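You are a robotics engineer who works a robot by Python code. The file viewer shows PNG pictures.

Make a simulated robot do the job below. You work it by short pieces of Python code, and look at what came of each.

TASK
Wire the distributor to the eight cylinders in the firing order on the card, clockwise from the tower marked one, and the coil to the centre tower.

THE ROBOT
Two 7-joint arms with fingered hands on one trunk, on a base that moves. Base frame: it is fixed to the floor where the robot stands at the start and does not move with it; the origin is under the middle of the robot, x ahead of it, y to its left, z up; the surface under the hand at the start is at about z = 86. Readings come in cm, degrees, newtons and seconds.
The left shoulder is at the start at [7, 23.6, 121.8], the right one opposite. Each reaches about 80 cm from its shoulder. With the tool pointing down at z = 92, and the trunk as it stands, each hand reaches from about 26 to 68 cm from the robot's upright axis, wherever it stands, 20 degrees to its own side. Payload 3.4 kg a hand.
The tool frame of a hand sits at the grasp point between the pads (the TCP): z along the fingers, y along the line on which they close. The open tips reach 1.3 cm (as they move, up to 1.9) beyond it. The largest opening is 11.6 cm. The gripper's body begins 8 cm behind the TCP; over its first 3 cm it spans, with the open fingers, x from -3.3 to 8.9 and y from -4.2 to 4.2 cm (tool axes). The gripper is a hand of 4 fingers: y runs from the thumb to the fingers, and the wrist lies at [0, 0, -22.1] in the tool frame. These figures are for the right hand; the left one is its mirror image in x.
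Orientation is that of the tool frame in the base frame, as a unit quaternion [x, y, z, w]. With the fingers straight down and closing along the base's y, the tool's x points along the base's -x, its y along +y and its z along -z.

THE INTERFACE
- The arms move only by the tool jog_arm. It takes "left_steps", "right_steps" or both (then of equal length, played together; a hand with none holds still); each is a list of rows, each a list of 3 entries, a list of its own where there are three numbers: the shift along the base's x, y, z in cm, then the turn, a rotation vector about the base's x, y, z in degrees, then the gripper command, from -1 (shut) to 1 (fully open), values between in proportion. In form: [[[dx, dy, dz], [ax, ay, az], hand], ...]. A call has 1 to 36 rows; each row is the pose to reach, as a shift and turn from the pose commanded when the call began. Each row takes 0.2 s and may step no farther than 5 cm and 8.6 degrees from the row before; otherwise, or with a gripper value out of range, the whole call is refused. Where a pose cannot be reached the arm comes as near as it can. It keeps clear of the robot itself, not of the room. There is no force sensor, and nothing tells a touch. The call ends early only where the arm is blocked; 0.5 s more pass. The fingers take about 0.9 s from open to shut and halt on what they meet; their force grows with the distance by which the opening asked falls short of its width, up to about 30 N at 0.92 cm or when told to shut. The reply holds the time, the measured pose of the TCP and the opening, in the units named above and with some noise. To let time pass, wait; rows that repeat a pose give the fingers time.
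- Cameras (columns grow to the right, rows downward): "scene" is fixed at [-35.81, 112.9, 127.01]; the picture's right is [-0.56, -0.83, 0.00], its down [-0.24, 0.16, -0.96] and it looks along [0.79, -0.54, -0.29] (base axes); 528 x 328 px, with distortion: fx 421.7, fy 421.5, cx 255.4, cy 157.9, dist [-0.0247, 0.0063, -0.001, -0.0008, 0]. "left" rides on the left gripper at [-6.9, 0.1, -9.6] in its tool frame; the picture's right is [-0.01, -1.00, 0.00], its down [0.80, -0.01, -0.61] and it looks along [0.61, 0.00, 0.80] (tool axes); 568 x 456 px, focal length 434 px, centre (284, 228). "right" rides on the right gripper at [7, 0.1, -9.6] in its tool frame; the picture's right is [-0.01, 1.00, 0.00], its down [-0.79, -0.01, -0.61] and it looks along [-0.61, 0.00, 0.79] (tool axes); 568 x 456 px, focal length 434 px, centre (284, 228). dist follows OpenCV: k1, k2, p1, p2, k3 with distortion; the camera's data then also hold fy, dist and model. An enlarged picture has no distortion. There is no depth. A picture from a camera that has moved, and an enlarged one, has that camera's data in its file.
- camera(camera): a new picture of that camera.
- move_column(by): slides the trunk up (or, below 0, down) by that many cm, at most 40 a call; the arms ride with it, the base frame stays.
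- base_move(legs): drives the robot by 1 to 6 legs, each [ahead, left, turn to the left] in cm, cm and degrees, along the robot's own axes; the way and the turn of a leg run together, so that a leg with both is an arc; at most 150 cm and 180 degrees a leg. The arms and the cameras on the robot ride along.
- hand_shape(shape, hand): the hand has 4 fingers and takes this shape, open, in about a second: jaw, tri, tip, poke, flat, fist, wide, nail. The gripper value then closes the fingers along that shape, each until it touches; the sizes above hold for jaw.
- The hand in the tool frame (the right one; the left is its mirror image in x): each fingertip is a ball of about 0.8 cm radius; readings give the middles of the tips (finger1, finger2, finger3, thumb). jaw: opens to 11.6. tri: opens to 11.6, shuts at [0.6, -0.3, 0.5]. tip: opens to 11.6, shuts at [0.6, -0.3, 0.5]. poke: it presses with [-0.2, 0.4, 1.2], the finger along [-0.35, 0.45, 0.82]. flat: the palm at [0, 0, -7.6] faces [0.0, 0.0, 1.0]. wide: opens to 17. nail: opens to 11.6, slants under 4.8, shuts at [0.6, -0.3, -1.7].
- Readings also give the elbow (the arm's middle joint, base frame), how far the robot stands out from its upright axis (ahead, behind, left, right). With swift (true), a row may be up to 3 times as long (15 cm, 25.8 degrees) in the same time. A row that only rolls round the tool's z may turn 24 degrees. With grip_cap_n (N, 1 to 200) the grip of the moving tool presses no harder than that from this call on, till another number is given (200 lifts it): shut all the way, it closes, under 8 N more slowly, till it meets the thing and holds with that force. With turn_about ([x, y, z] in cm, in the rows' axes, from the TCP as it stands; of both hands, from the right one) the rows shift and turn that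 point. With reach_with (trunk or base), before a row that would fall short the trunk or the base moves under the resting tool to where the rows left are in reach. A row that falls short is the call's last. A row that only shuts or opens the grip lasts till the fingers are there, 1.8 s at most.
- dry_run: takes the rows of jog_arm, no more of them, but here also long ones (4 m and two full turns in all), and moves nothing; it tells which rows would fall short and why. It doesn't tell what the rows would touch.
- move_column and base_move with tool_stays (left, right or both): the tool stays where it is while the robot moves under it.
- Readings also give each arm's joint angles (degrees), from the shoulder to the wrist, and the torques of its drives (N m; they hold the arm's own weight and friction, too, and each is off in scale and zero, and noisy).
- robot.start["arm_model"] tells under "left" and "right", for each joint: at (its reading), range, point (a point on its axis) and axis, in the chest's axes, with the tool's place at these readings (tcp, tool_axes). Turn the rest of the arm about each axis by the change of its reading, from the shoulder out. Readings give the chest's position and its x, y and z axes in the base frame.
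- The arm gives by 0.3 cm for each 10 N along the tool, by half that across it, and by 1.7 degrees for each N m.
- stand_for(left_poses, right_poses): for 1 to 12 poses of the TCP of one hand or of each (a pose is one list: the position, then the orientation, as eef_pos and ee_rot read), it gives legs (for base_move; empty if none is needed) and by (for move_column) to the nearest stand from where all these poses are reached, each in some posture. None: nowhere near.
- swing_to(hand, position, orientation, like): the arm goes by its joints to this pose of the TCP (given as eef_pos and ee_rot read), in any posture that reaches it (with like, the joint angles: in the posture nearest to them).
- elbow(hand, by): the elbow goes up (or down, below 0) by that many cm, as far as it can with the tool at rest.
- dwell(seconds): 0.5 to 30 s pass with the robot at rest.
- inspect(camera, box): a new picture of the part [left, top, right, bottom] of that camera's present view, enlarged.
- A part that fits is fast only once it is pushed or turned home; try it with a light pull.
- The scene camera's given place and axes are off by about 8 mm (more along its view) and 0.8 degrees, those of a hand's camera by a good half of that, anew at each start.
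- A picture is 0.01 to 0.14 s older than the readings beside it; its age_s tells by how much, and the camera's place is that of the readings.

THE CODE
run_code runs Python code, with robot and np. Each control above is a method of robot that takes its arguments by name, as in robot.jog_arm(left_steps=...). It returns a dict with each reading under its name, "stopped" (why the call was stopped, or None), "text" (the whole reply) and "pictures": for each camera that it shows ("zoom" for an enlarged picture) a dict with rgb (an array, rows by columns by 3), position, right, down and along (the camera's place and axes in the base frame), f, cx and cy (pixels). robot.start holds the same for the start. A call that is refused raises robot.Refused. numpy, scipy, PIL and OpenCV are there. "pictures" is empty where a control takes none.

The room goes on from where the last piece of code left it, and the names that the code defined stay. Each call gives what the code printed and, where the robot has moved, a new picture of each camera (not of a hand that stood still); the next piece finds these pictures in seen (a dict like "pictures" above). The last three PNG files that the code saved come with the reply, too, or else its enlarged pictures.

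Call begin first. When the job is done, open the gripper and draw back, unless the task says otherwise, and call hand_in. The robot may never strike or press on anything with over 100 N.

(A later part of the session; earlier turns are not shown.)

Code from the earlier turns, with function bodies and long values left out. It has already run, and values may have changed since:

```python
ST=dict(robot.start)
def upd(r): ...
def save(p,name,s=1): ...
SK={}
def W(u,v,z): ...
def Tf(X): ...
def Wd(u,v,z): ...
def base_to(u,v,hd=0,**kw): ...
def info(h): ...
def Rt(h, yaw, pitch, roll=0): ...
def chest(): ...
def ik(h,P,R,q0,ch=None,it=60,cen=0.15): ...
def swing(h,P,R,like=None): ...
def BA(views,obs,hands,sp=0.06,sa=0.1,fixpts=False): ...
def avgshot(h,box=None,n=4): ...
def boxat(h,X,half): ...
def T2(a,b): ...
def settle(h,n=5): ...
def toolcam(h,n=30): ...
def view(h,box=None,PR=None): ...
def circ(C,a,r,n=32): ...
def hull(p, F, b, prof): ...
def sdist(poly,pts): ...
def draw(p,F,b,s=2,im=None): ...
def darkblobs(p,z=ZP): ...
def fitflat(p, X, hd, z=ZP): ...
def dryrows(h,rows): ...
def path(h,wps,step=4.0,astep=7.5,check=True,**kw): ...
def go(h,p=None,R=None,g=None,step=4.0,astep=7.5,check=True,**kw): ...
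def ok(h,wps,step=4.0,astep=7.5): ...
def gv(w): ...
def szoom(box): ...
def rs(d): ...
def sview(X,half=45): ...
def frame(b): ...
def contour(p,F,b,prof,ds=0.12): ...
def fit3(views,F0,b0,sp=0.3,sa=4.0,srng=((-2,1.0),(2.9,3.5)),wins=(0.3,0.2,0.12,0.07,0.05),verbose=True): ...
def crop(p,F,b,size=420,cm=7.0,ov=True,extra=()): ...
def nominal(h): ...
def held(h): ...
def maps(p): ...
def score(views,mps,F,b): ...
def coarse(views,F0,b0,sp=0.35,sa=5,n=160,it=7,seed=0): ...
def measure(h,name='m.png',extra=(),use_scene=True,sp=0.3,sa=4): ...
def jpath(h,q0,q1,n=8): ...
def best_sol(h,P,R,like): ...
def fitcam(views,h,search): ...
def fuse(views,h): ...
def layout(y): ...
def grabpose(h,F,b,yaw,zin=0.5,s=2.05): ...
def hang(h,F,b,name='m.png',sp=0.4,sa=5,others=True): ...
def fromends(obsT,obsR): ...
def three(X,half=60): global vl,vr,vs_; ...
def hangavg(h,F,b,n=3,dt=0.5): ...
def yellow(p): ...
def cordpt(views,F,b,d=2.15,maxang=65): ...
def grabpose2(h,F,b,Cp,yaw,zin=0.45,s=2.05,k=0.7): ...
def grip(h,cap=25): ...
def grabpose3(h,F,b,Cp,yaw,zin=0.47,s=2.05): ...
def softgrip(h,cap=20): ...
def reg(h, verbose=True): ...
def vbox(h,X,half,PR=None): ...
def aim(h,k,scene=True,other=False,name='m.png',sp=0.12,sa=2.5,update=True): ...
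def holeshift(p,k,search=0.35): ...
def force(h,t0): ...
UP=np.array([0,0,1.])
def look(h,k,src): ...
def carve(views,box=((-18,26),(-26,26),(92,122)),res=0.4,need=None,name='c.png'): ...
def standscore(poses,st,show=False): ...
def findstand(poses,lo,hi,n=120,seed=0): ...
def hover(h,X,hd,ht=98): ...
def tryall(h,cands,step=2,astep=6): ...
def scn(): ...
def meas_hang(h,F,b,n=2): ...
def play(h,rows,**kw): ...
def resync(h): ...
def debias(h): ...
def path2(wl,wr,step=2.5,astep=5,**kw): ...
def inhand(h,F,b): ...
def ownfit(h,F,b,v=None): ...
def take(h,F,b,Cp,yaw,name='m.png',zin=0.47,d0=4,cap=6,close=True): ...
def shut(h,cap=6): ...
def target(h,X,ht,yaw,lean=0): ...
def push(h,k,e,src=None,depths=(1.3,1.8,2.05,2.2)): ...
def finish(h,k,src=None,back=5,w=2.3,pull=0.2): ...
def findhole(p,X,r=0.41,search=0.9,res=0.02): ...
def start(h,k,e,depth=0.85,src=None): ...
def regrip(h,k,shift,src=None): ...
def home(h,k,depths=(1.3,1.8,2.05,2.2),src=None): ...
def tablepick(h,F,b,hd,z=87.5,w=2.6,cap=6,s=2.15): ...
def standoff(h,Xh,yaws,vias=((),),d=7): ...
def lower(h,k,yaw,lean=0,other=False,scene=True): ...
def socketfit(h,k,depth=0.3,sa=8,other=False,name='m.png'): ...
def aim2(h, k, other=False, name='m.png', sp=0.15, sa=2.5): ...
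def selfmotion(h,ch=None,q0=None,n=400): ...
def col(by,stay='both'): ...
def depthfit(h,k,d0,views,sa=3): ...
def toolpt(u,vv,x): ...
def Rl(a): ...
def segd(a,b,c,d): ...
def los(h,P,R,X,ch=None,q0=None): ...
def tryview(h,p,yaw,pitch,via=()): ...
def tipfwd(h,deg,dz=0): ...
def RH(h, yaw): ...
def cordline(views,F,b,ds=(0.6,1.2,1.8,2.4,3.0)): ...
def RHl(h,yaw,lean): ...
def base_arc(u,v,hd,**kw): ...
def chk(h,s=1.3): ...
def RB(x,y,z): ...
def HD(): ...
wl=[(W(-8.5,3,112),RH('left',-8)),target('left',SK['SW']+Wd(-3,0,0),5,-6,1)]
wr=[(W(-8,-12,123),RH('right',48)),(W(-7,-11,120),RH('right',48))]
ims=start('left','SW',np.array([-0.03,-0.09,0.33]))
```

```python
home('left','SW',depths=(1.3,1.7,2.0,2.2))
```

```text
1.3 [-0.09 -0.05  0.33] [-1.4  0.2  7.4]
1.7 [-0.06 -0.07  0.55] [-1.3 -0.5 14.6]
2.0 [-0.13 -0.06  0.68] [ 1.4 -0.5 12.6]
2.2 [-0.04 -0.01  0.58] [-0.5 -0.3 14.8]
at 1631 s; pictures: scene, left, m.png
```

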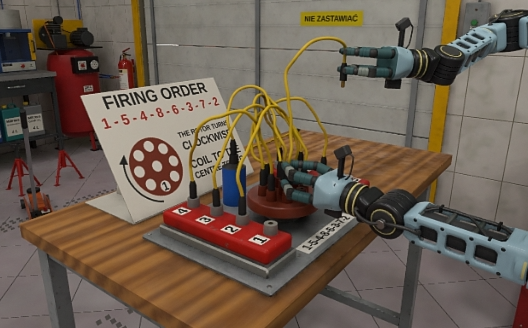

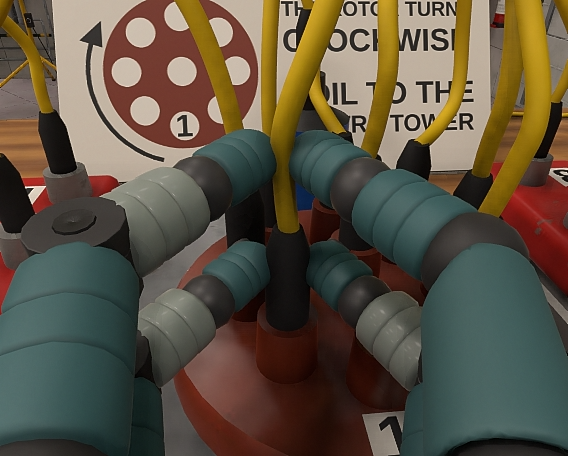

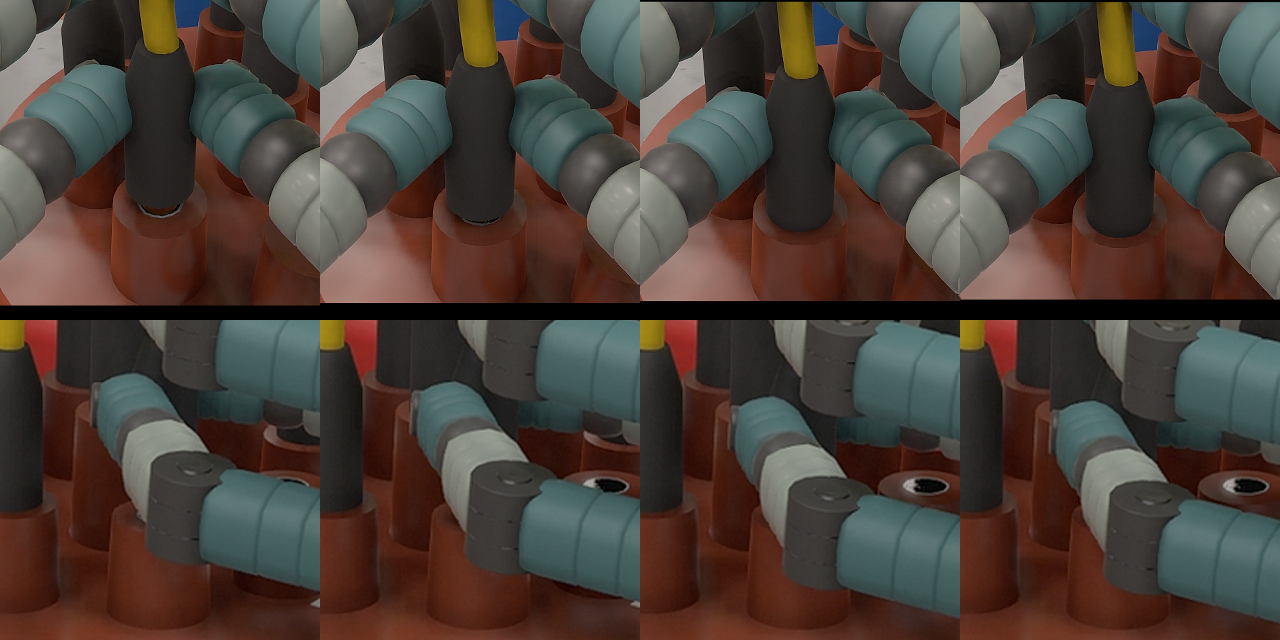

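```python
home('left','SW',depths=(2.33,))
finish('left','SW',back=5,w=2.2)
```

```text
2.33 [-0.04 -0.03  0.7 ] [-1.1 -0.5 16.8]
relaxed [ 0.6 -0.8  8.3]
pull [ 0.06 -0.05 -0.09] [ 1.5 -1.1  1.2]
at 1636 s; pictures: scene, left, m.png, f.png
```

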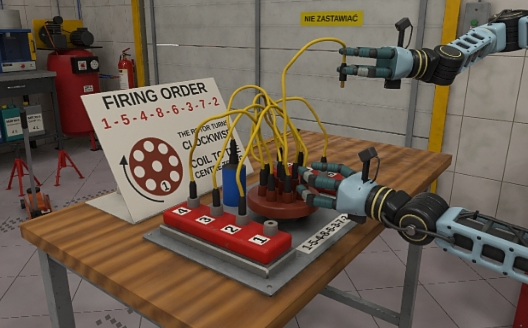

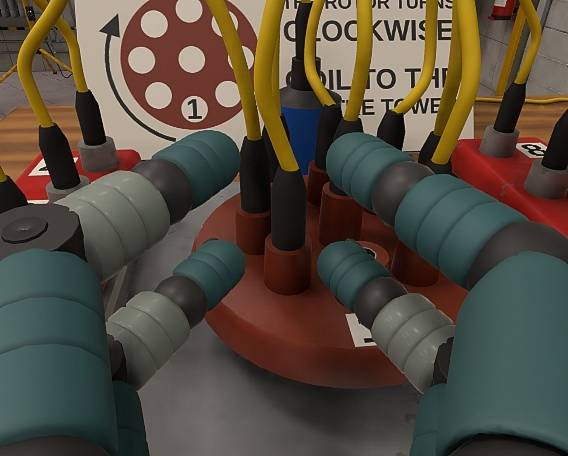

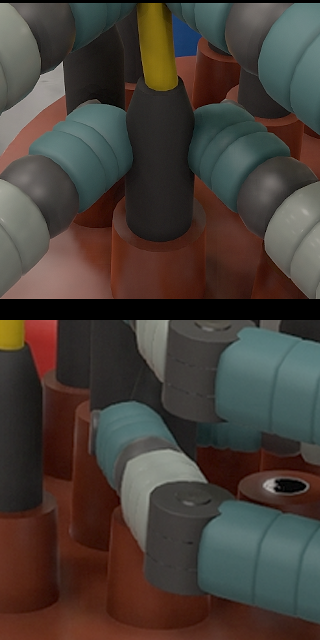

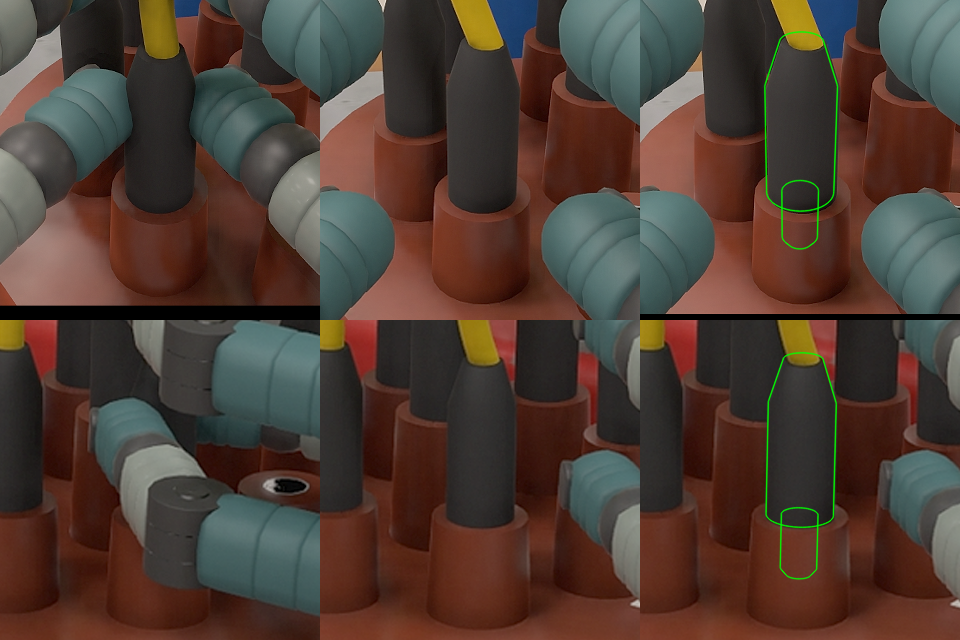

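```python
path('left',[(W(-14,4,102),Rt('left',-20,88),gv(4)),(W(-16,-4,102),Rt('left',-48,88),gv(5))],step=2.5,astep=5)
chk('right')
w=[(W(-8,-15.5,112),RH('right',50)),target('right',SK['c5'],5,50,2)]; print(ok('right',w,1.5,4))
path('right',w,step=1.3,astep=3); chk('right'); info('right'); three(SK['c5']+UP*4,60)
```

```text
own [-2.62 -0.1   0.48] [ 1.   -0.    0.05]
gap plug 2.59 gap cord 1.95 mid -0.08
(True, 'every row is in reach')
own [-2.6  -0.09  0.44] [ 1.   -0.01  0.06]
gap plug 2.59 gap cord 1.95 mid -0.08
right tcp [ -7.16 -15.53 104.39] x [-0.01 -0.01  1.  ] z [0.64 0.77 0.02] open 0.09 J [68.3, 47.4, -105.2, 105.0, 109.3, 34.3, 51.4] elb [-32.26 -57.55 118.12] chest z 126.18
at 1642 s; pictures: scene, right, left, h.png
```

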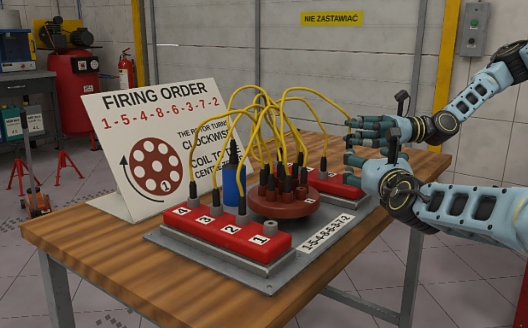

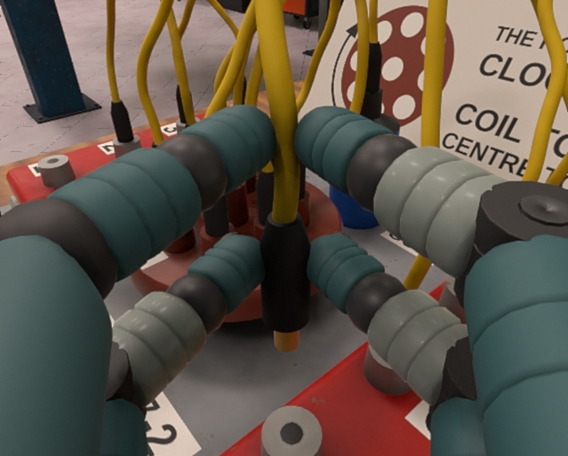

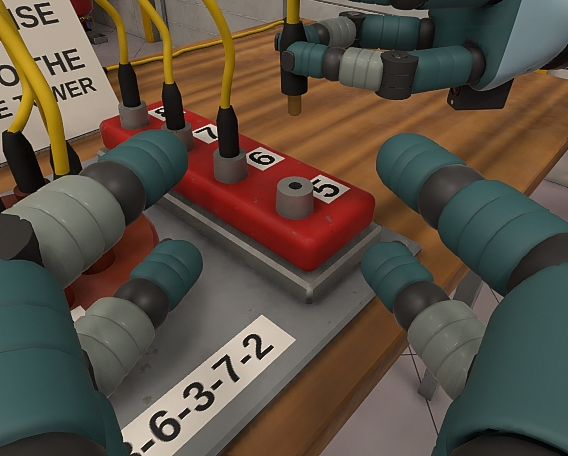

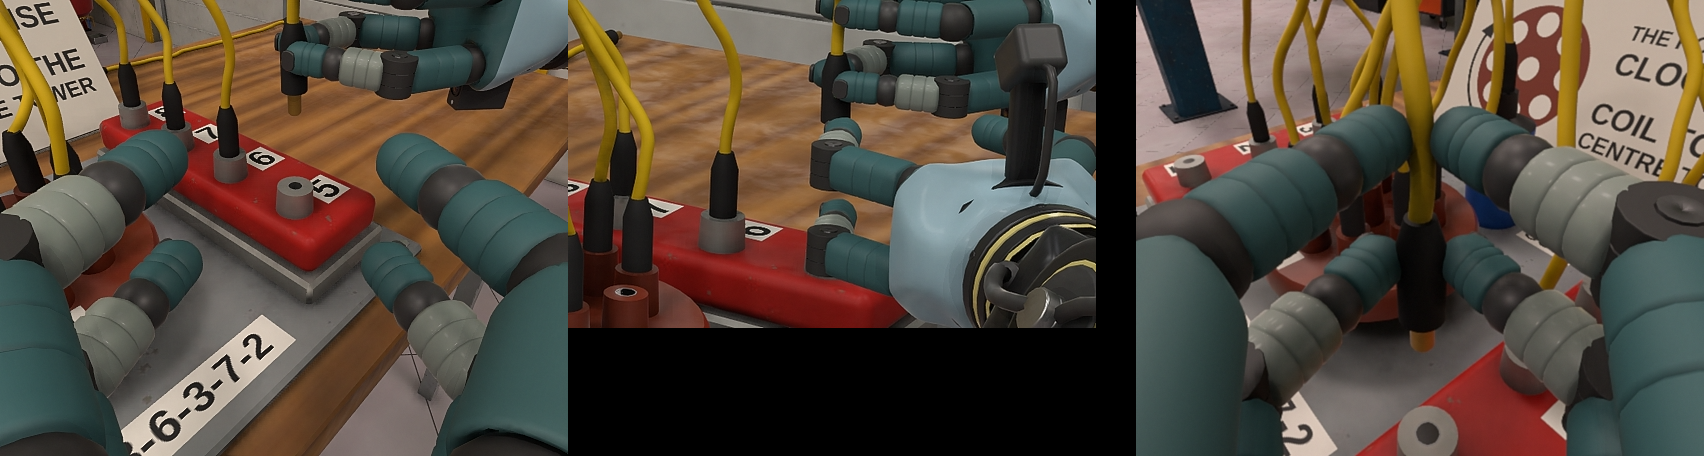

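```python
path('right',[target('right',SK['c5'],2.4,50,2)],step=1,astep=3); debias('right'); debias('left')
aim('right','c5',scene=False,other=True)
e,F,b=lower('right','c5',50,1.5,other=True,scene=False)
```

```text
debias right 2 [-0.03  0.16  0.12] [0.19 0.1  0.17]
debias left 5 [-0.03  0.05 -0.02] [-0.26 -0.03  0.07]
right reg ['c5'] [ 0.04 -0.04 -0.  ] [-0.   -0.01 -0.  ] res 0.1
left reg ['c5'] [-0.04 -0.06  0.02] [-0.02 -0.   -0.02] res 0.1
right c5 score 6.8 tip-hole [0.07 0.19 2.47] tilt [1.34 2.07] inhand [-1.94 -0.04  0.53]
right reg ['c5'] [ 0.05 -0.1  -0.03] [-0.01 -0.01 -0.  ] res 0.1
left reg ['c5'] [-0.04 -0.06  0.02] [-0.02 -0.   -0.02] res 0.1
right c5 score 8.4 tip-hole [ 0.   -0.07  1.28] tilt [1.05 1.19] inhand [-1.96  0.01  0.49]
right reg: none
left reg ['c5'] [-0.03 -0.06  0.03] [-0.02 -0.01 -0.02] res 0.1
right c5 score 8.9 tip-hole [-0.1   0.05  0.44] tilt [1.01 1.14] inhand [-1.87 -0.1   0.47]
at 1645 s; pictures: scene, right, m.png
```

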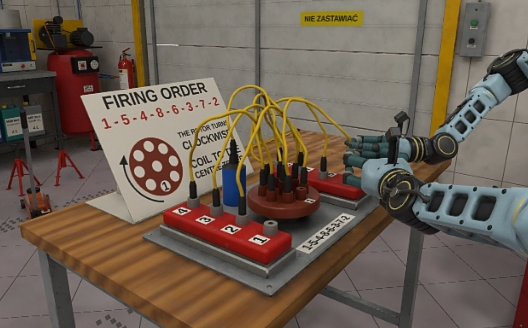

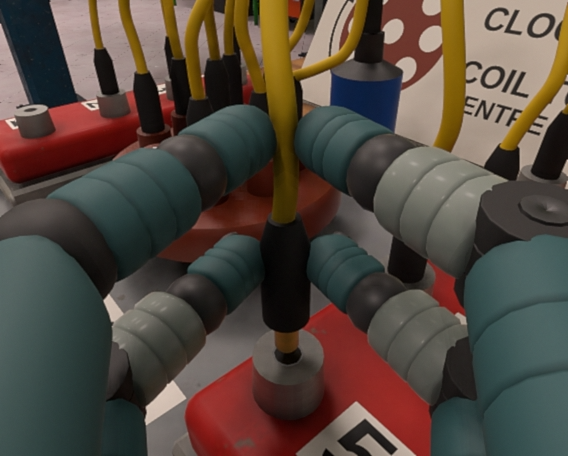

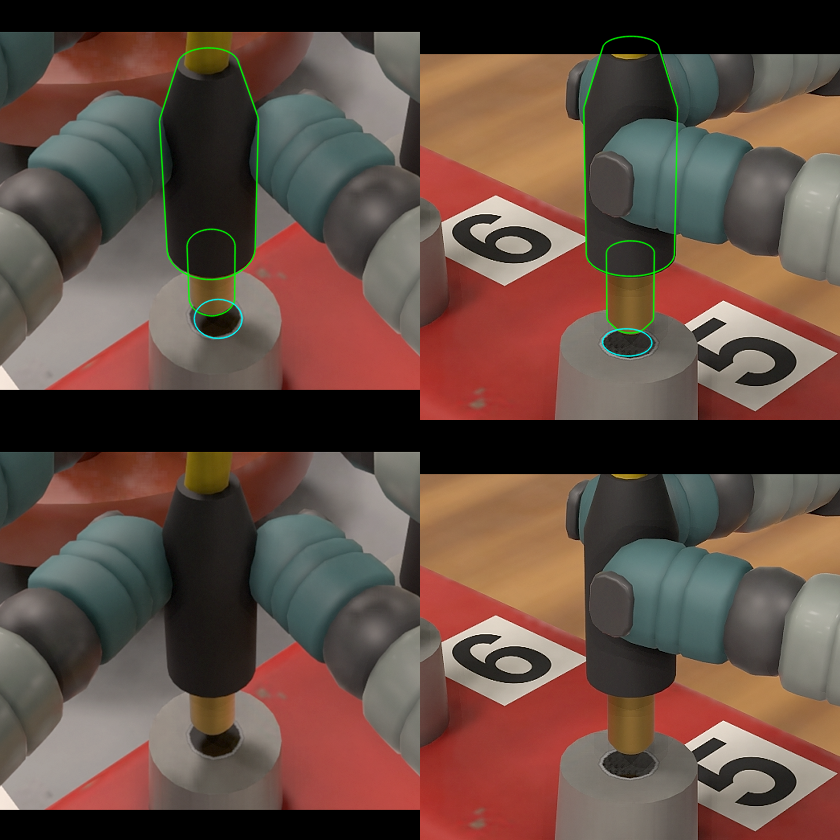

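```python
src=('right','left'); ims=start('right','c5',np.array([-0.085,0.01,0.44]),src=src); save(np.hstack(ims),'m.png'); grip('right',6)
```

```text
0.45 [ 0.   -0.09  0.22] [0.1 0.8 2.2]
0.85 [-0.03 -0.09  0.06] [-0.1  0.9  3.6]
gap plug 2.59 gap cord 1.95 mid -0.08
at 1648 s; pictures: scene, right, m.png
```

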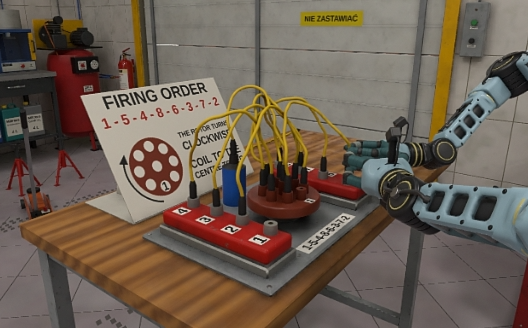

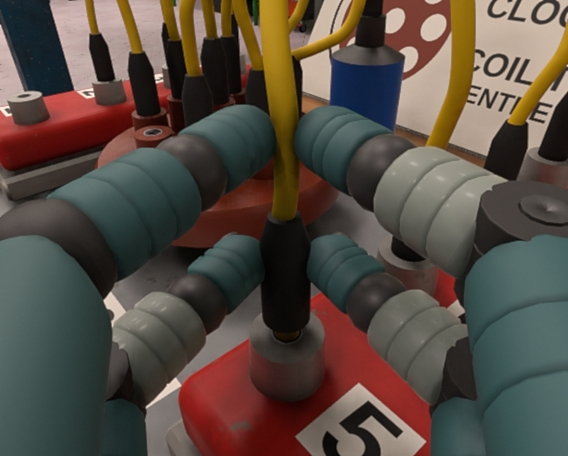

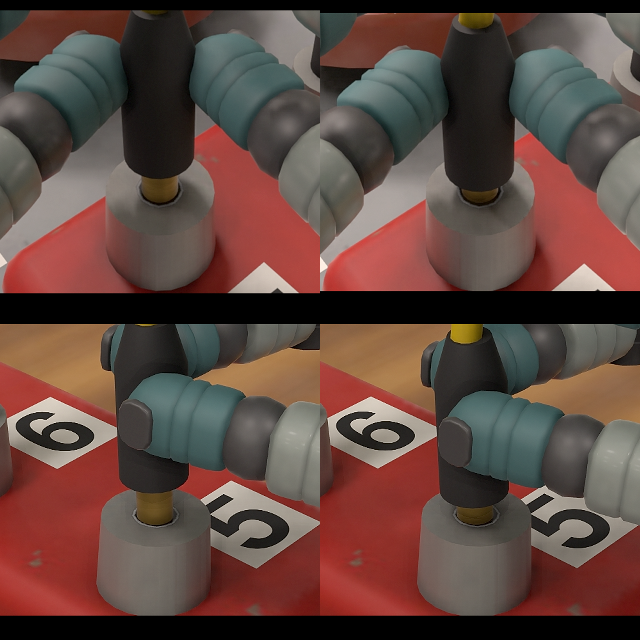

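```python
home('right','c5',depths=(1.3,1.7,2.0,2.2),src=src)
```

```text
1.3 [0.05 0.02 0.45] [0.1 1.5 8.2]
1.7 [-0.09 -0.12  0.67] [ 0.6  1.8 13.6]
2.0 [-0.04 -0.11  0.51] [-0.6  1.4 12.9]
2.2 [-0.07 -0.1   0.69] [ 0.7  1.1 15.3]
at 1651 s; pictures: scene, right, m.png
```

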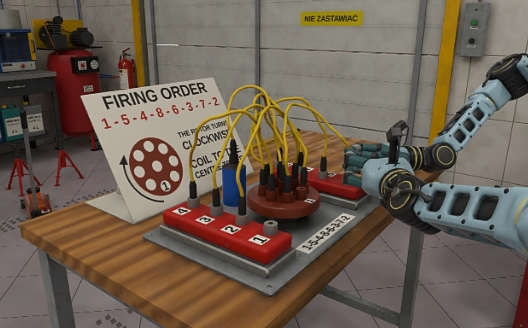

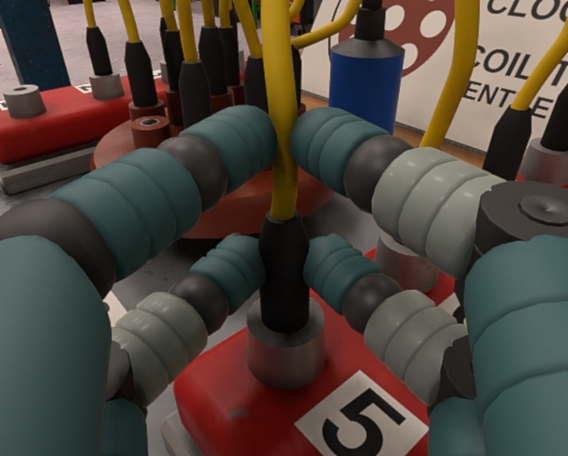

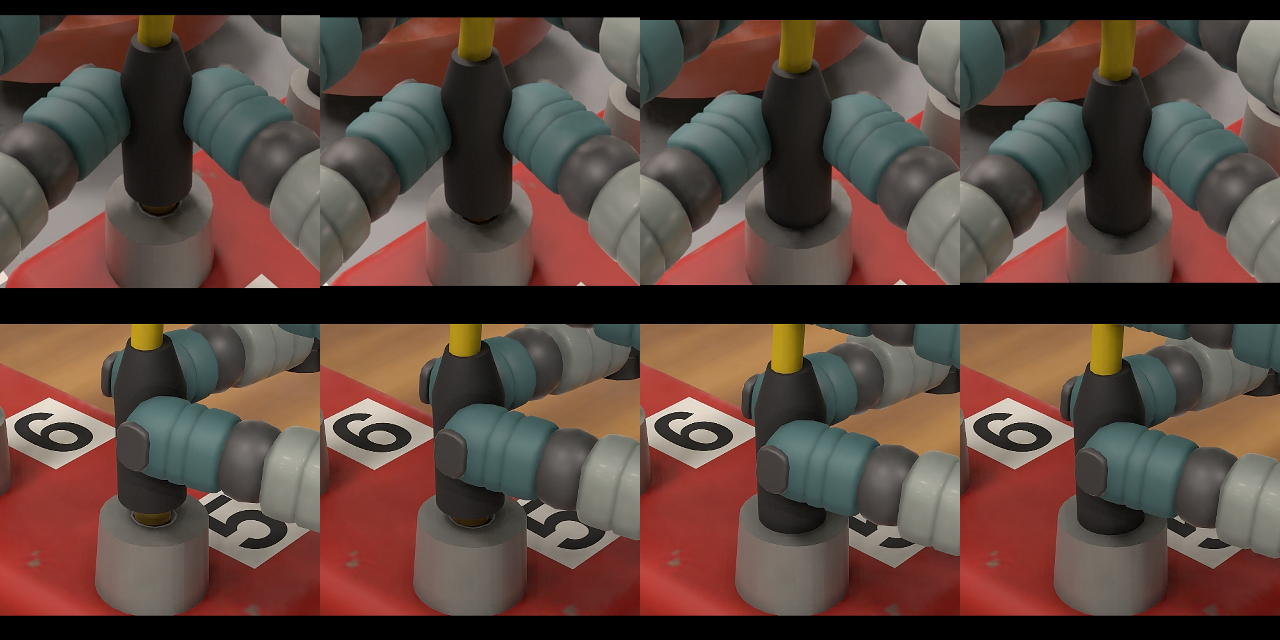

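```python
home('right','c5',depths=(2.3,),src=src)
finish('right','c5',src=src,back=6,w=2.6)
```

```text
2.3 [-0.08 -0.12  0.78] [-0.2  0.9 17.1]
relaxed [-0.5 -0.3  6.9]
pull [-0.08 -0.13 -0.07] [-0.8  0.5  2.5]
at 1656 s; pictures: scene, right, m.png, f.png
```

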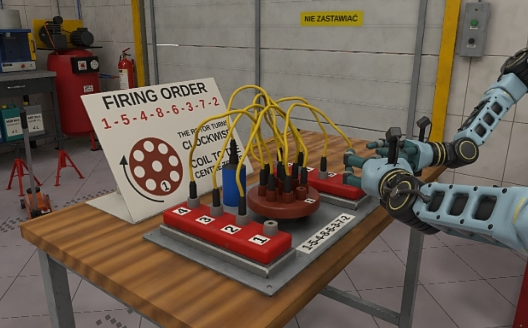

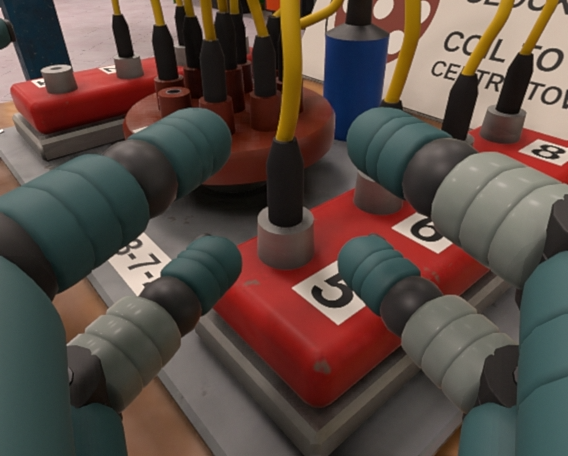

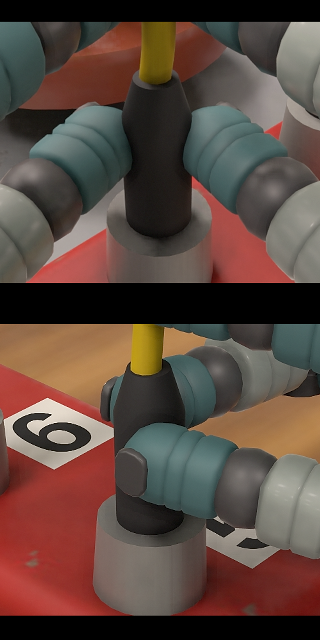

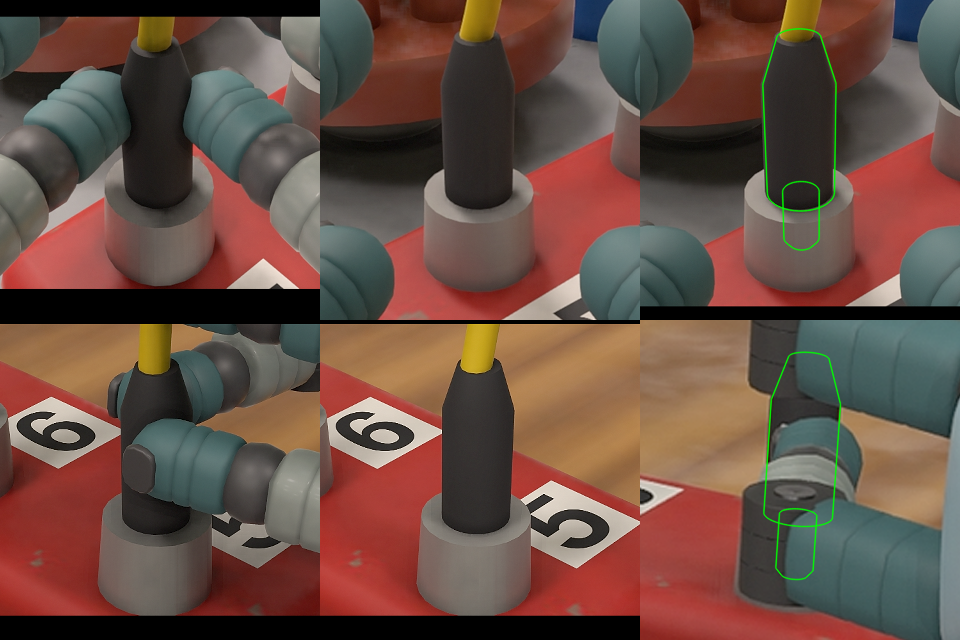

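```python
path('left',[(W(-22,4,106),Rt('left',-30,88),gv(4)),(W(-20,8,112),Rt('left',0,90),gv(4))],step=3,astep=6)
path('right',[(W(-14,-26,104),Rt('right',45,88),gv(4)),(W(-10,-42,112),Rt('right',30,80),gv(4))],step=3,astep=6)
info('left'); info('right'); print({k:v for k,v in ST.items() if 'stand' in k or 'out' in k})
def pinchpose(u,v,psi,pitch,zt=87.0):
    R=Rt('right',psi,pitch); return W(u,v,zt)-R.apply([-1.9,0,0.5]),R
for psi,pitch in ((45,55),(55,55),(60,45),(40,60)):
    ps=[('right','p',*pinchpose(43.5,-62,psi,pitch)),('right','h',*pinchpose(43.5,-62,psi,pitch,93))]
    for st in ([-43,-45,120,40],[-43,-50,120,45],[-45,-55,118,45],[-41,-50,120,45]):
        print(psi,pitch,st,round(standscore(ps,st),1))
```

```text
Traceback (most recent call last):
  File "code314", line 1, in <module>
    path('left',[(W(-22,4,106),Rt('left',-30,88),gv(4)),(W(-20,8,112),Rt('left',0,90),gv(4))],step=3,astep=6)
    ~~~~^^^^^^^^^^^^^^^^^^^^^^^^^^^^^^^^^^^^^^^^^^^^^^^^^^^^^^^^^^^^^^^^^^^^^^^^^^^^^^^^^^^^^^^^^^^^^^^^^^^^^
  File "code25", line 10, in path
    if not o: raise RuntimeError('dry: '+t[:330])
              ^^^^^^^^^^^^^^^^^^^^^^^^^^^^^^^^^^^
RuntimeError: dry: left hand would fall short: row 10 (row 10: joint 4 at its end (1 is at the shoulder); short by 1.3 cm and 5.0 degrees; the last pose is in reach with the trunk moved by 5.0 cm; with reach_with the robot looks for a place from which the rows are in reach)
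at 1656 s; pictures: scene
```

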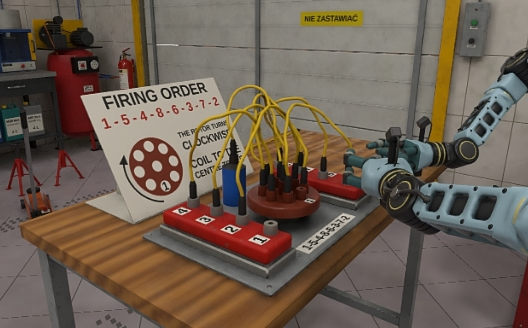

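```python
path('left',[(W(-20,4,105),Rt('left',-30,88),gv(4)),(W(-17,10,110),Rt('left',0,90),gv(4))],step=3,astep=6)
path('right',[(W(-14,-26,104),Rt('right',45,88),gv(4)),(W(-10,-42,112),Rt('right',30,80),gv(4))],step=3,astep=6)
info('left'); info('right'); print({k:v for k,v in ST.items() if 'stand' in k or 'out' in k})
def pinchpose(u,v,psi,pitch,zt=87.0):
    R=Rt('right',psi,pitch); return W(u,v,zt)-R.apply([-1.9,0,0.5]),R
for psi,pitch in ((45,55),(55,55),(60,45),(40,60)):
    ps=[('right','p',*pinchpose(43.5,-62,psi,pitch)),('right','h',*pinchpose(43.5,-62,psi,pitch,93))]
    for st in ([-43,-45,120,40],[-43,-50,120,45],[-45,-55,118,45],[-41,-50,120,45]):
        print(psi,pitch,st,round(standscore(ps,st),1))
```

```text
left tcp [-16.99  10.02 109.98] x [-0.01 -0.   -1.  ] z [ 1.   -0.   -0.01] open 3.89 J [-22.7, 7.2, 3.8, 137.5, 20.4, -25.6, 79.7] elb [-67.91   6.93  99.98] chest z 125.98
right tcp [ -9.96 -42.15 111.98] x [0.15 0.09 0.99] z [ 0.85  0.49 -0.17] open 4.06 J [73.9, 101.8, -97.6, 133.1, 127.3, 14.5, 41.3] elb [-52.32 -69.57 126.77] chest z 125.98
{'stands out': [52.8, 26.3, 32.3, 57.5], "left joints allow a turn about the tool's z of": [360.0, -50.0], 'left hand out of reach, approached as far as the arm can': 'row 1', 'right hand out of reach, approached as far as the arm can': 'row 1', "right joints allow a turn about the tool's z of": [170.0, -230.0]}
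45 55 [-43, -45, 120, 40] -0.9
45 55 [-43, -50, 120, 45] 8.3
45 55 [-45, -55, 118, 45] 2.6
45 55 [-41, -50, 120, 45] 24.6
55 55 [-43, -45, 120, 40] -4.5
55 55 [-43, -50, 120, 45] -14.4
55 55 [-45, -55, 118, 45] -2.7
55 55 [-41, -50, 120, 45] -4.4
60 45 [-43, -45, 120, 40] -5.9
60 45 [-43, -50, 120, 45] -3.8
60 45 [-45, -55, 118, 45] -4.6
60 45 [-41, -50, 120, 45] -5.3
40 60 [-43, -45, 120, 40] 1.9
40 60 [-43, -50, 120, 45] 20.8
40 60 [-45, -55, 118, 45] 18.1
40 60 [-41, -50, 120, 45] 33.0
at 1661 s; pictures: scene, right, left
```

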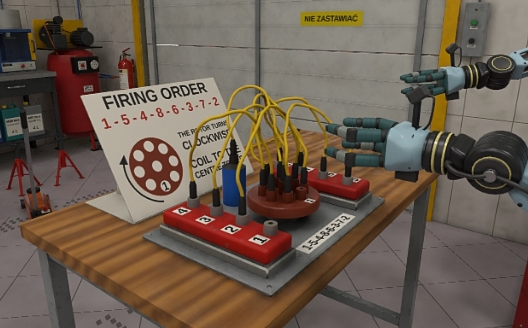

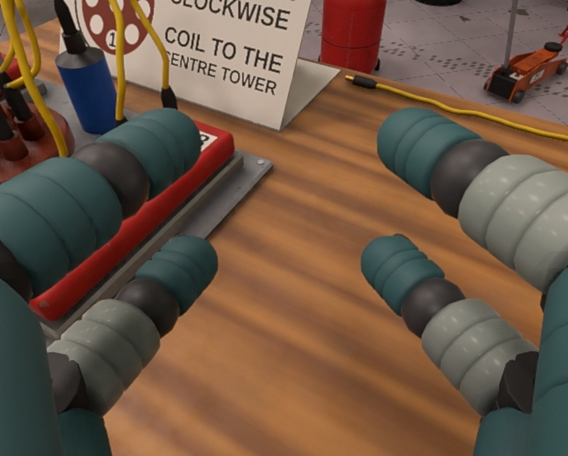

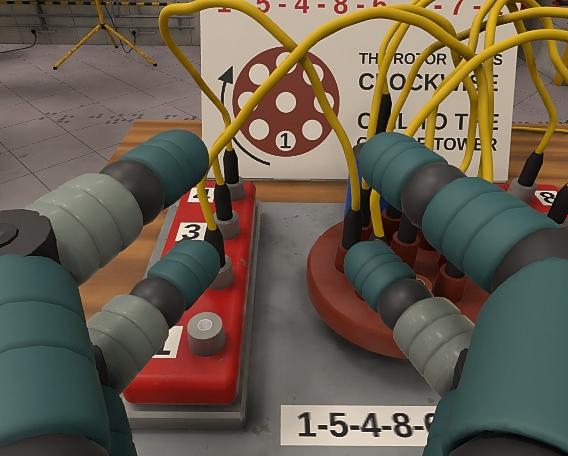

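```python
for psi,pitch in ((45,55),(45,58),(42,58)):
    ps=[('right','p',*pinchpose(44,-63.5,psi,pitch)),('right','h',*pinchpose(44,-63.5,psi,pitch,92)),('right','d',*pinchpose(18,-58,psi,pitch))]
    print(psi,pitch); st=findstand(ps,[-46,-53,116,35],[-42,-42,123,55],n=45)
q,e_,m_,pts=ik('right',RB(52,-22,112),Rt('right',HD()+10,70),[20,20,-20,110,20,-30,90]); print(q.round(0),e_,m_,Tf(pts[3]),Tf(RB(52,-22,112)))
print(jpath('right',ST['right_joint angles'],q).round(1))
```

```text
45 55
[-42. -53. 116.  41.] 19.2
   right p [ 31.  51.   8.  43.  79. -54.  32.] 0.0 18 [  1.23 -75.26 103.39]
   right h [ 31.  55.   7.  50.  79. -57.  41.] 0.0 25 [  1.25 -76.83 104.61]
   right d [-26.  17.  39. 127.  52. -61.  65.] 0.0 17 [-21.84 -79.81  92.39]
45 58
[-42. -53. 116.  41.] 19.5
   right p [ 29.  49.  12.  44.  80. -53.  29.] 0.0 19 [  0.73 -75.33 102.61]
   right h [ 28.  54.  11.  52.  80. -55.  39.] 0.0 27 [  0.71 -76.96 103.75]
   right d [-27.  15.  39. 127.  55. -58.  62.] 0.0 17 [-22.9  -79.39  92.21]
42 58
[-42. -53. 117.  39.] 20.1
   right p [ 32.  47.   9.  43.  78. -49.  32.] 0.0 18 [  0.09 -75.25 103.05]
   right h [ 30.  52.   7.  51.  77. -52.  42.] 0.0 26 [  0.06 -76.95 104.12]
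   right d [-26.  17.  35. 126.  50. -55.  67.] 0.0 18 [-23.26 -80.24  92.95]
[ -1.  19.  -1. 139.  16. -66.  98.] 1.5434101737776652e-14 4.615700397503957 [-49.53 -50.63  99.94] [ -8.69 -34.14 112.  ]
[[-10.1 -42.2 112.    0.9   0.5  -0.2   0.1   0.1   1. ]
 [-13.3 -31.4 112.    0.6   0.7  -0.2   0.1   0.2   1. ]
 [-17.7 -23.3 111.9   0.4   0.9  -0.2  -0.    0.3   1. ]
 [-21.1 -18.  112.4   0.3   0.9  -0.3  -0.1   0.3   0.9]
 [-22.2 -14.9 113.9   0.3   0.9  -0.2  -0.2   0.3   0.9]
 [-20.5 -14.2 115.9   0.4   0.9  -0.2  -0.2   0.3   0.9]
 [-16.3 -16.8 117.3   0.5   0.8  -0.2  -0.1   0.3   0.9]
 [-11.4 -23.6 116.5   0.8   0.6  -0.2   0.1   0.2   1. ]
 [ -8.7 -34.1 112.    0.9   0.3  -0.3   0.3   0.1   0.9]]
at 1661 s; pictures: none, as the robot has not moved
```

```python
go('right',W(-5,-44,113),Rt('right',20,75),step=3,astep=6)
r=upd(robot.elbow(hand='right',by=-25)); resync('right'); info('right'); print(ST['stands out'])
```

```text
right tcp [ -4.81 -44.12 112.89] x [0.25 0.09 0.97] z [ 0.91  0.33 -0.26] open 4.06 J [7.0, 100.8, -27.2, 128.4, 162.4, 24.0, 21.3] elb [-47.44 -68.71 130.45] chest z 126.25
[57.2, 26.3, 32.5, 57.8]
at 1663 s; pictures: scene, right
```

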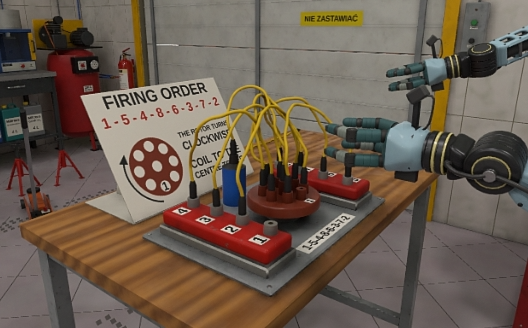

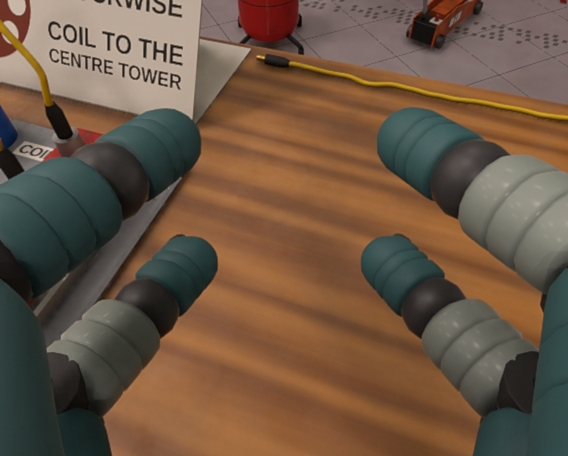

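```python
base_to(-72,-30,HD())
P=RB(56,-26,113); R=Rt('right',HD()+12,70)
q,e_,m_,pts=ik('right',P,R,[20,20,-20,110,30,-40,90]); print(q.round(0),e_,m_,Tf(pts[3]),Tf(P))
print(jpath('right',ST['right_joint angles'],q).round(1)); info('left')
```

```text
base [-71.95 -29.91] 8.0
[  5.  27.   4. 129.  29. -61.  95.] 3.452857946320983e-14 14.97526761964221 [-55.09 -64.23 102.4 ] [-12.88 -47.87 113.  ]
[[-13.8 -54.4 113.    0.9   0.3  -0.3   0.2   0.1   1. ]
 [-15.5 -47.  115.6   0.8   0.6  -0.1   0.1   0.    1. ]
 [-17.9 -41.8 117.4   0.7   0.7  -0.1   0.1   0.    1. ]
 [-19.9 -38.5 118.3   0.6   0.8  -0.    0.    0.    1. ]
 [-20.6 -36.9 118.2   0.5   0.8  -0.1  -0.    0.1   1. ]
 [-19.7 -37.  117.4   0.6   0.8  -0.1  -0.    0.2   1. ]
 [-17.4 -38.8 116.3   0.7   0.7  -0.2   0.1   0.2   1. ]
 [-14.8 -42.5 114.9   0.8   0.6  -0.3   0.2   0.2   1. ]
 [-12.9 -47.9 113.    0.9   0.3  -0.3   0.3   0.1   0.9]]
left tcp [-25.57  -0.04 109.93] x [-0.01 -0.   -1.  ] z [ 1.   -0.   -0.01] open 3.89 J [-23.0, 7.6, 3.7, 137.0, 20.3, -24.7, 80.0] elb [-76.58  -3.06 100.19] chest z 126.36
at 1665 s; pictures: scene, right, left
```

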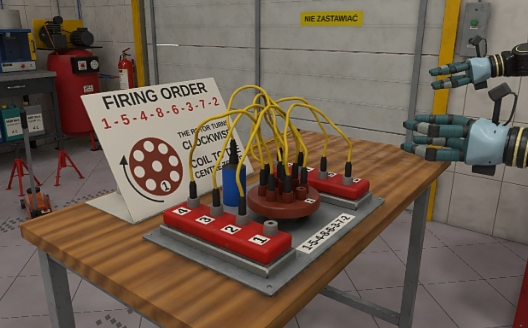

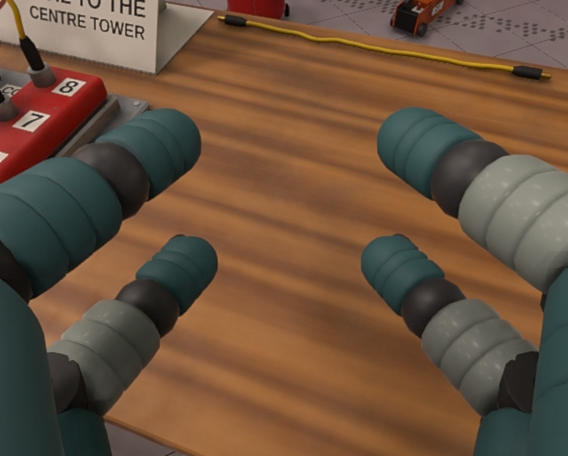

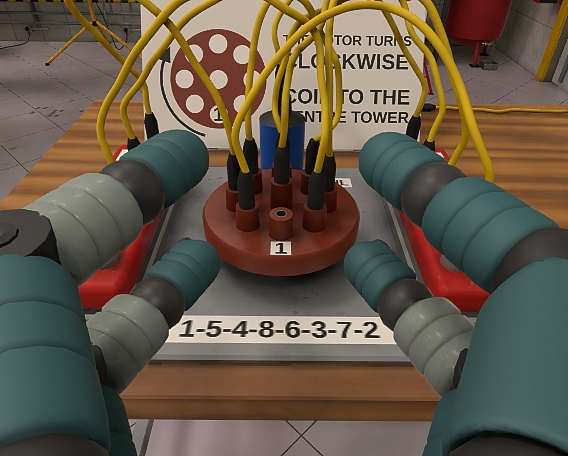

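```python
swing('right',P,R,like=q); info('right')
base_to(-66,-50,HD()); base_to(-66,-50,40); info('left'); info('right'); print(ST['stands out'])
```

```text
right tcp [-12.92 -47.86 112.96] x [0.32 0.12 0.94] z [ 0.88  0.32 -0.34] open 4.05 J [5.2, 56.1, -6.7, 129.7, 28.4, -47.8, 124.0] elb [-54.19 -74.07 111.34] chest z 126.41
base [-65.79 -50.17] 7.9
base [-66.53 -49.71] 40.6
left tcp [-43.16  -0.18 110.05] x [-0. -0. -1.] z [ 0.84  0.54 -0.01] open 3.89 J [-23.1, 7.6, 3.6, 137.0, 20.3, -24.6, 80.0] elb [-84.82 -29.9  100.35] chest z 126.54
right tcp [ -6.74 -33.47 112.91] x [0.21 0.27 0.94] z [ 0.57  0.75 -0.34] open 4.05 J [5.3, 56.1, -6.9, 129.6, 28.3, -47.8, 123.9] elb [-27.73 -77.66 111.14] chest z 126.54
[59.0, 26.3, 32.4, 54.0]
at 1673 s; pictures: scene, right, left
```

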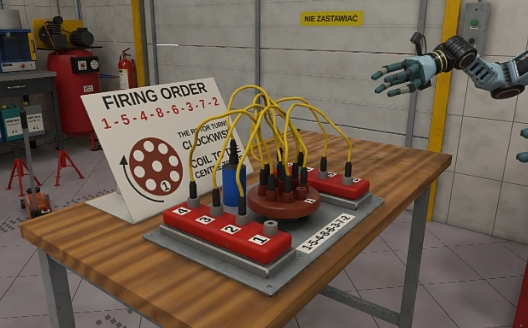

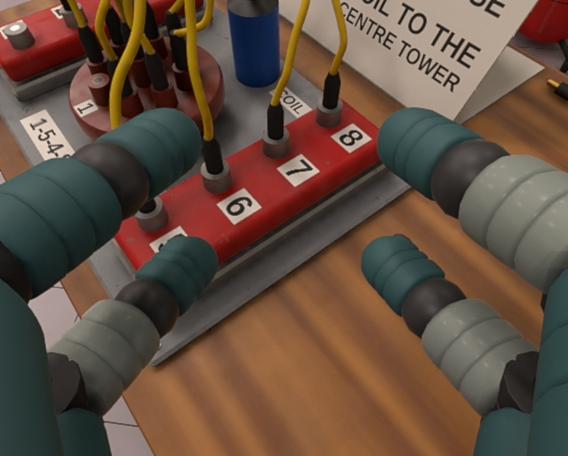

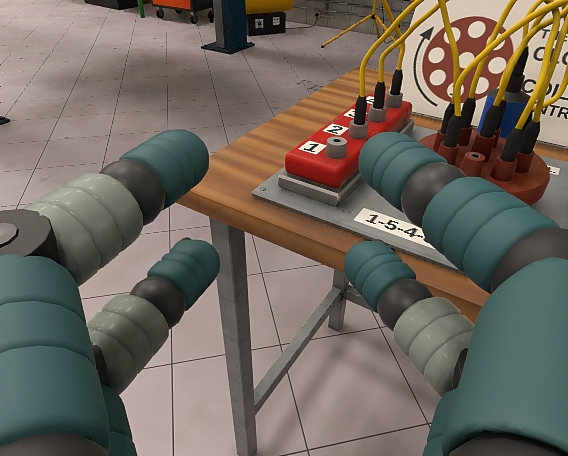

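```python
go('right',W(-2,-52,110),Rt('right',40,55),step=3,astep=5)
col(-5)
base_to(-50,-51,HD()); info('right'); info('left'); print(ST['stands out'])
p=scn(); save(p,'s.png',2)
```

```text
chest 121.74 []
base [-49.64 -51.31] 40.5
right tcp [ 14.4  -53.38 109.88] x [0.44 0.37 0.82] z [ 0.63  0.52 -0.57] open 4.05 J [-30.9, 58.0, 48.0, 130.6, 60.4, -63.4, 106.7] elb [-16.72 -86.69 109.97] chest z 121.61
left tcp [-26.75  -1.39 110.02] x [-0. -0. -1.] z [ 0.84  0.54 -0.01] open 3.89 J [-17.6, 6.2, 5.0, 142.7, 18.6, -35.9, 82.4] elb [-65.95 -29.77  95.05] chest z 121.61
[51.9, 26.3, 31.9, 54.8]
at 1678 s; pictures: scene, right, left, s.png
```

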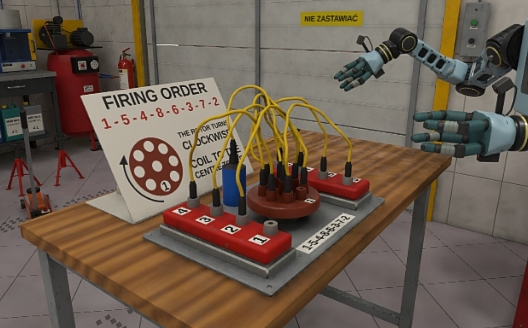

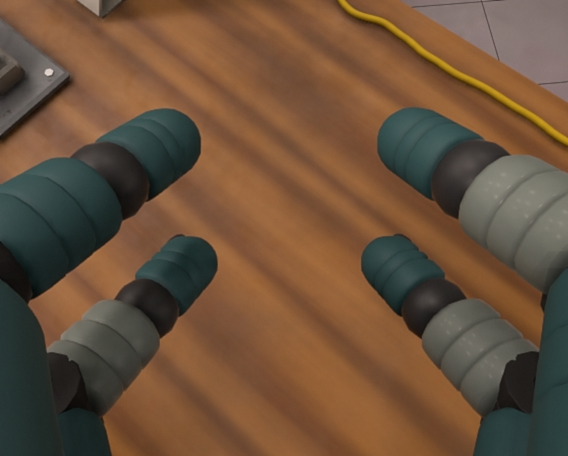

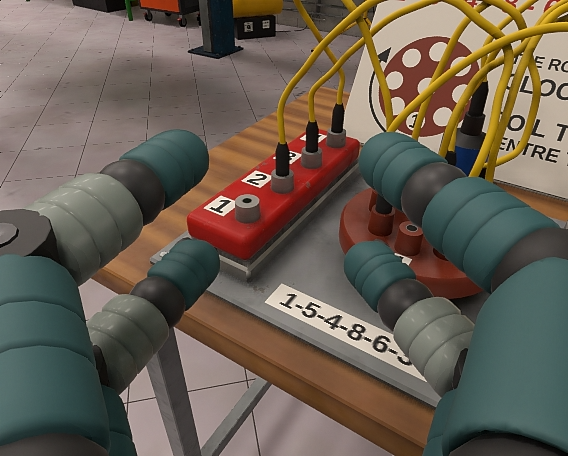

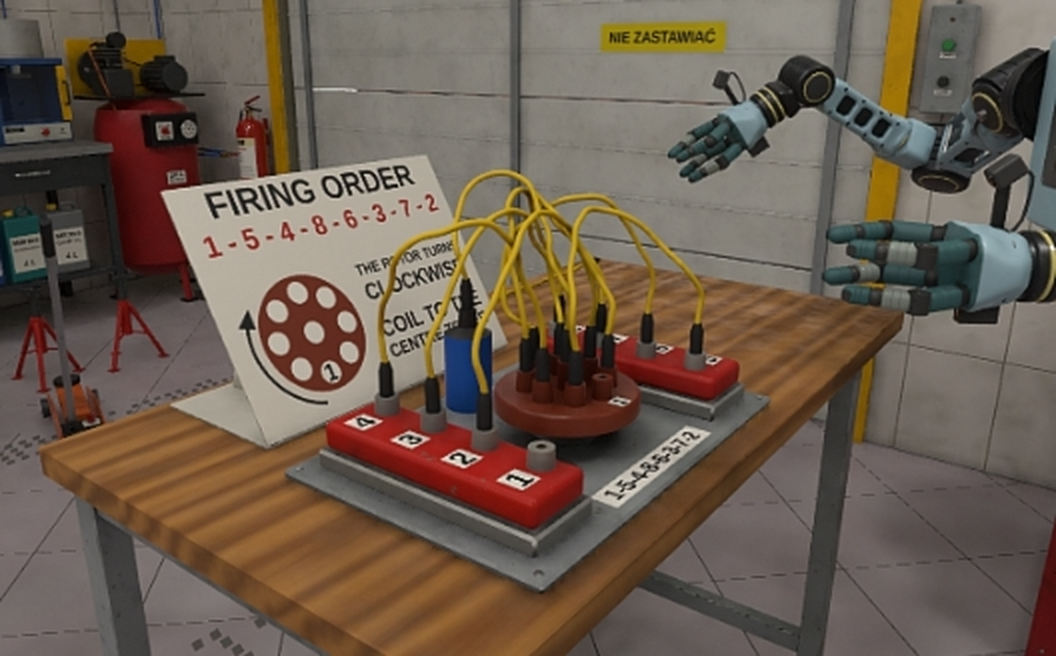

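```python
base_to(-41.5,-52.5,HD())
col(-2.5,stay='right')
for z in (97,92,87):
    print(z,ok('right',[pinchpose(40,-63.5,45,55,100),pinchpose(44,-63.5,45,55,z)],3,5))
path('right',[pinchpose(40,-64,45,55,97)],step=2.5,astep=5); info('right'); info('left')
p=scn(); save(p,'s.png',2)
```

```text
base [-41.47 -52.85] 40.4
chest 119.45 []
97 (True, 'every row is in reach')
92 (True, 'every row is in reach')
87 (True, 'every row is in reach')
right tcp [ 40.01 -63.41  98.92] x [0.41 0.4  0.82] z [ 0.58  0.58 -0.57] open 4.05 J [-5.2, 72.6, 13.2, 73.9, 100.1, -43.3, 54.0] elb [ -2.23 -84.51 111.34] chest z 119.16
left tcp [-18.43  -2.59 107.46] x [-0. -0. -1.] z [ 0.84  0.54 -0.  ] open 3.89 J [-17.7, 6.3, 5.0, 142.9, 18.6, -36.0, 82.5] elb [-57.76 -31.11  92.53] chest z 119.16
at 1683 s; pictures: scene, right, left, s.png
```

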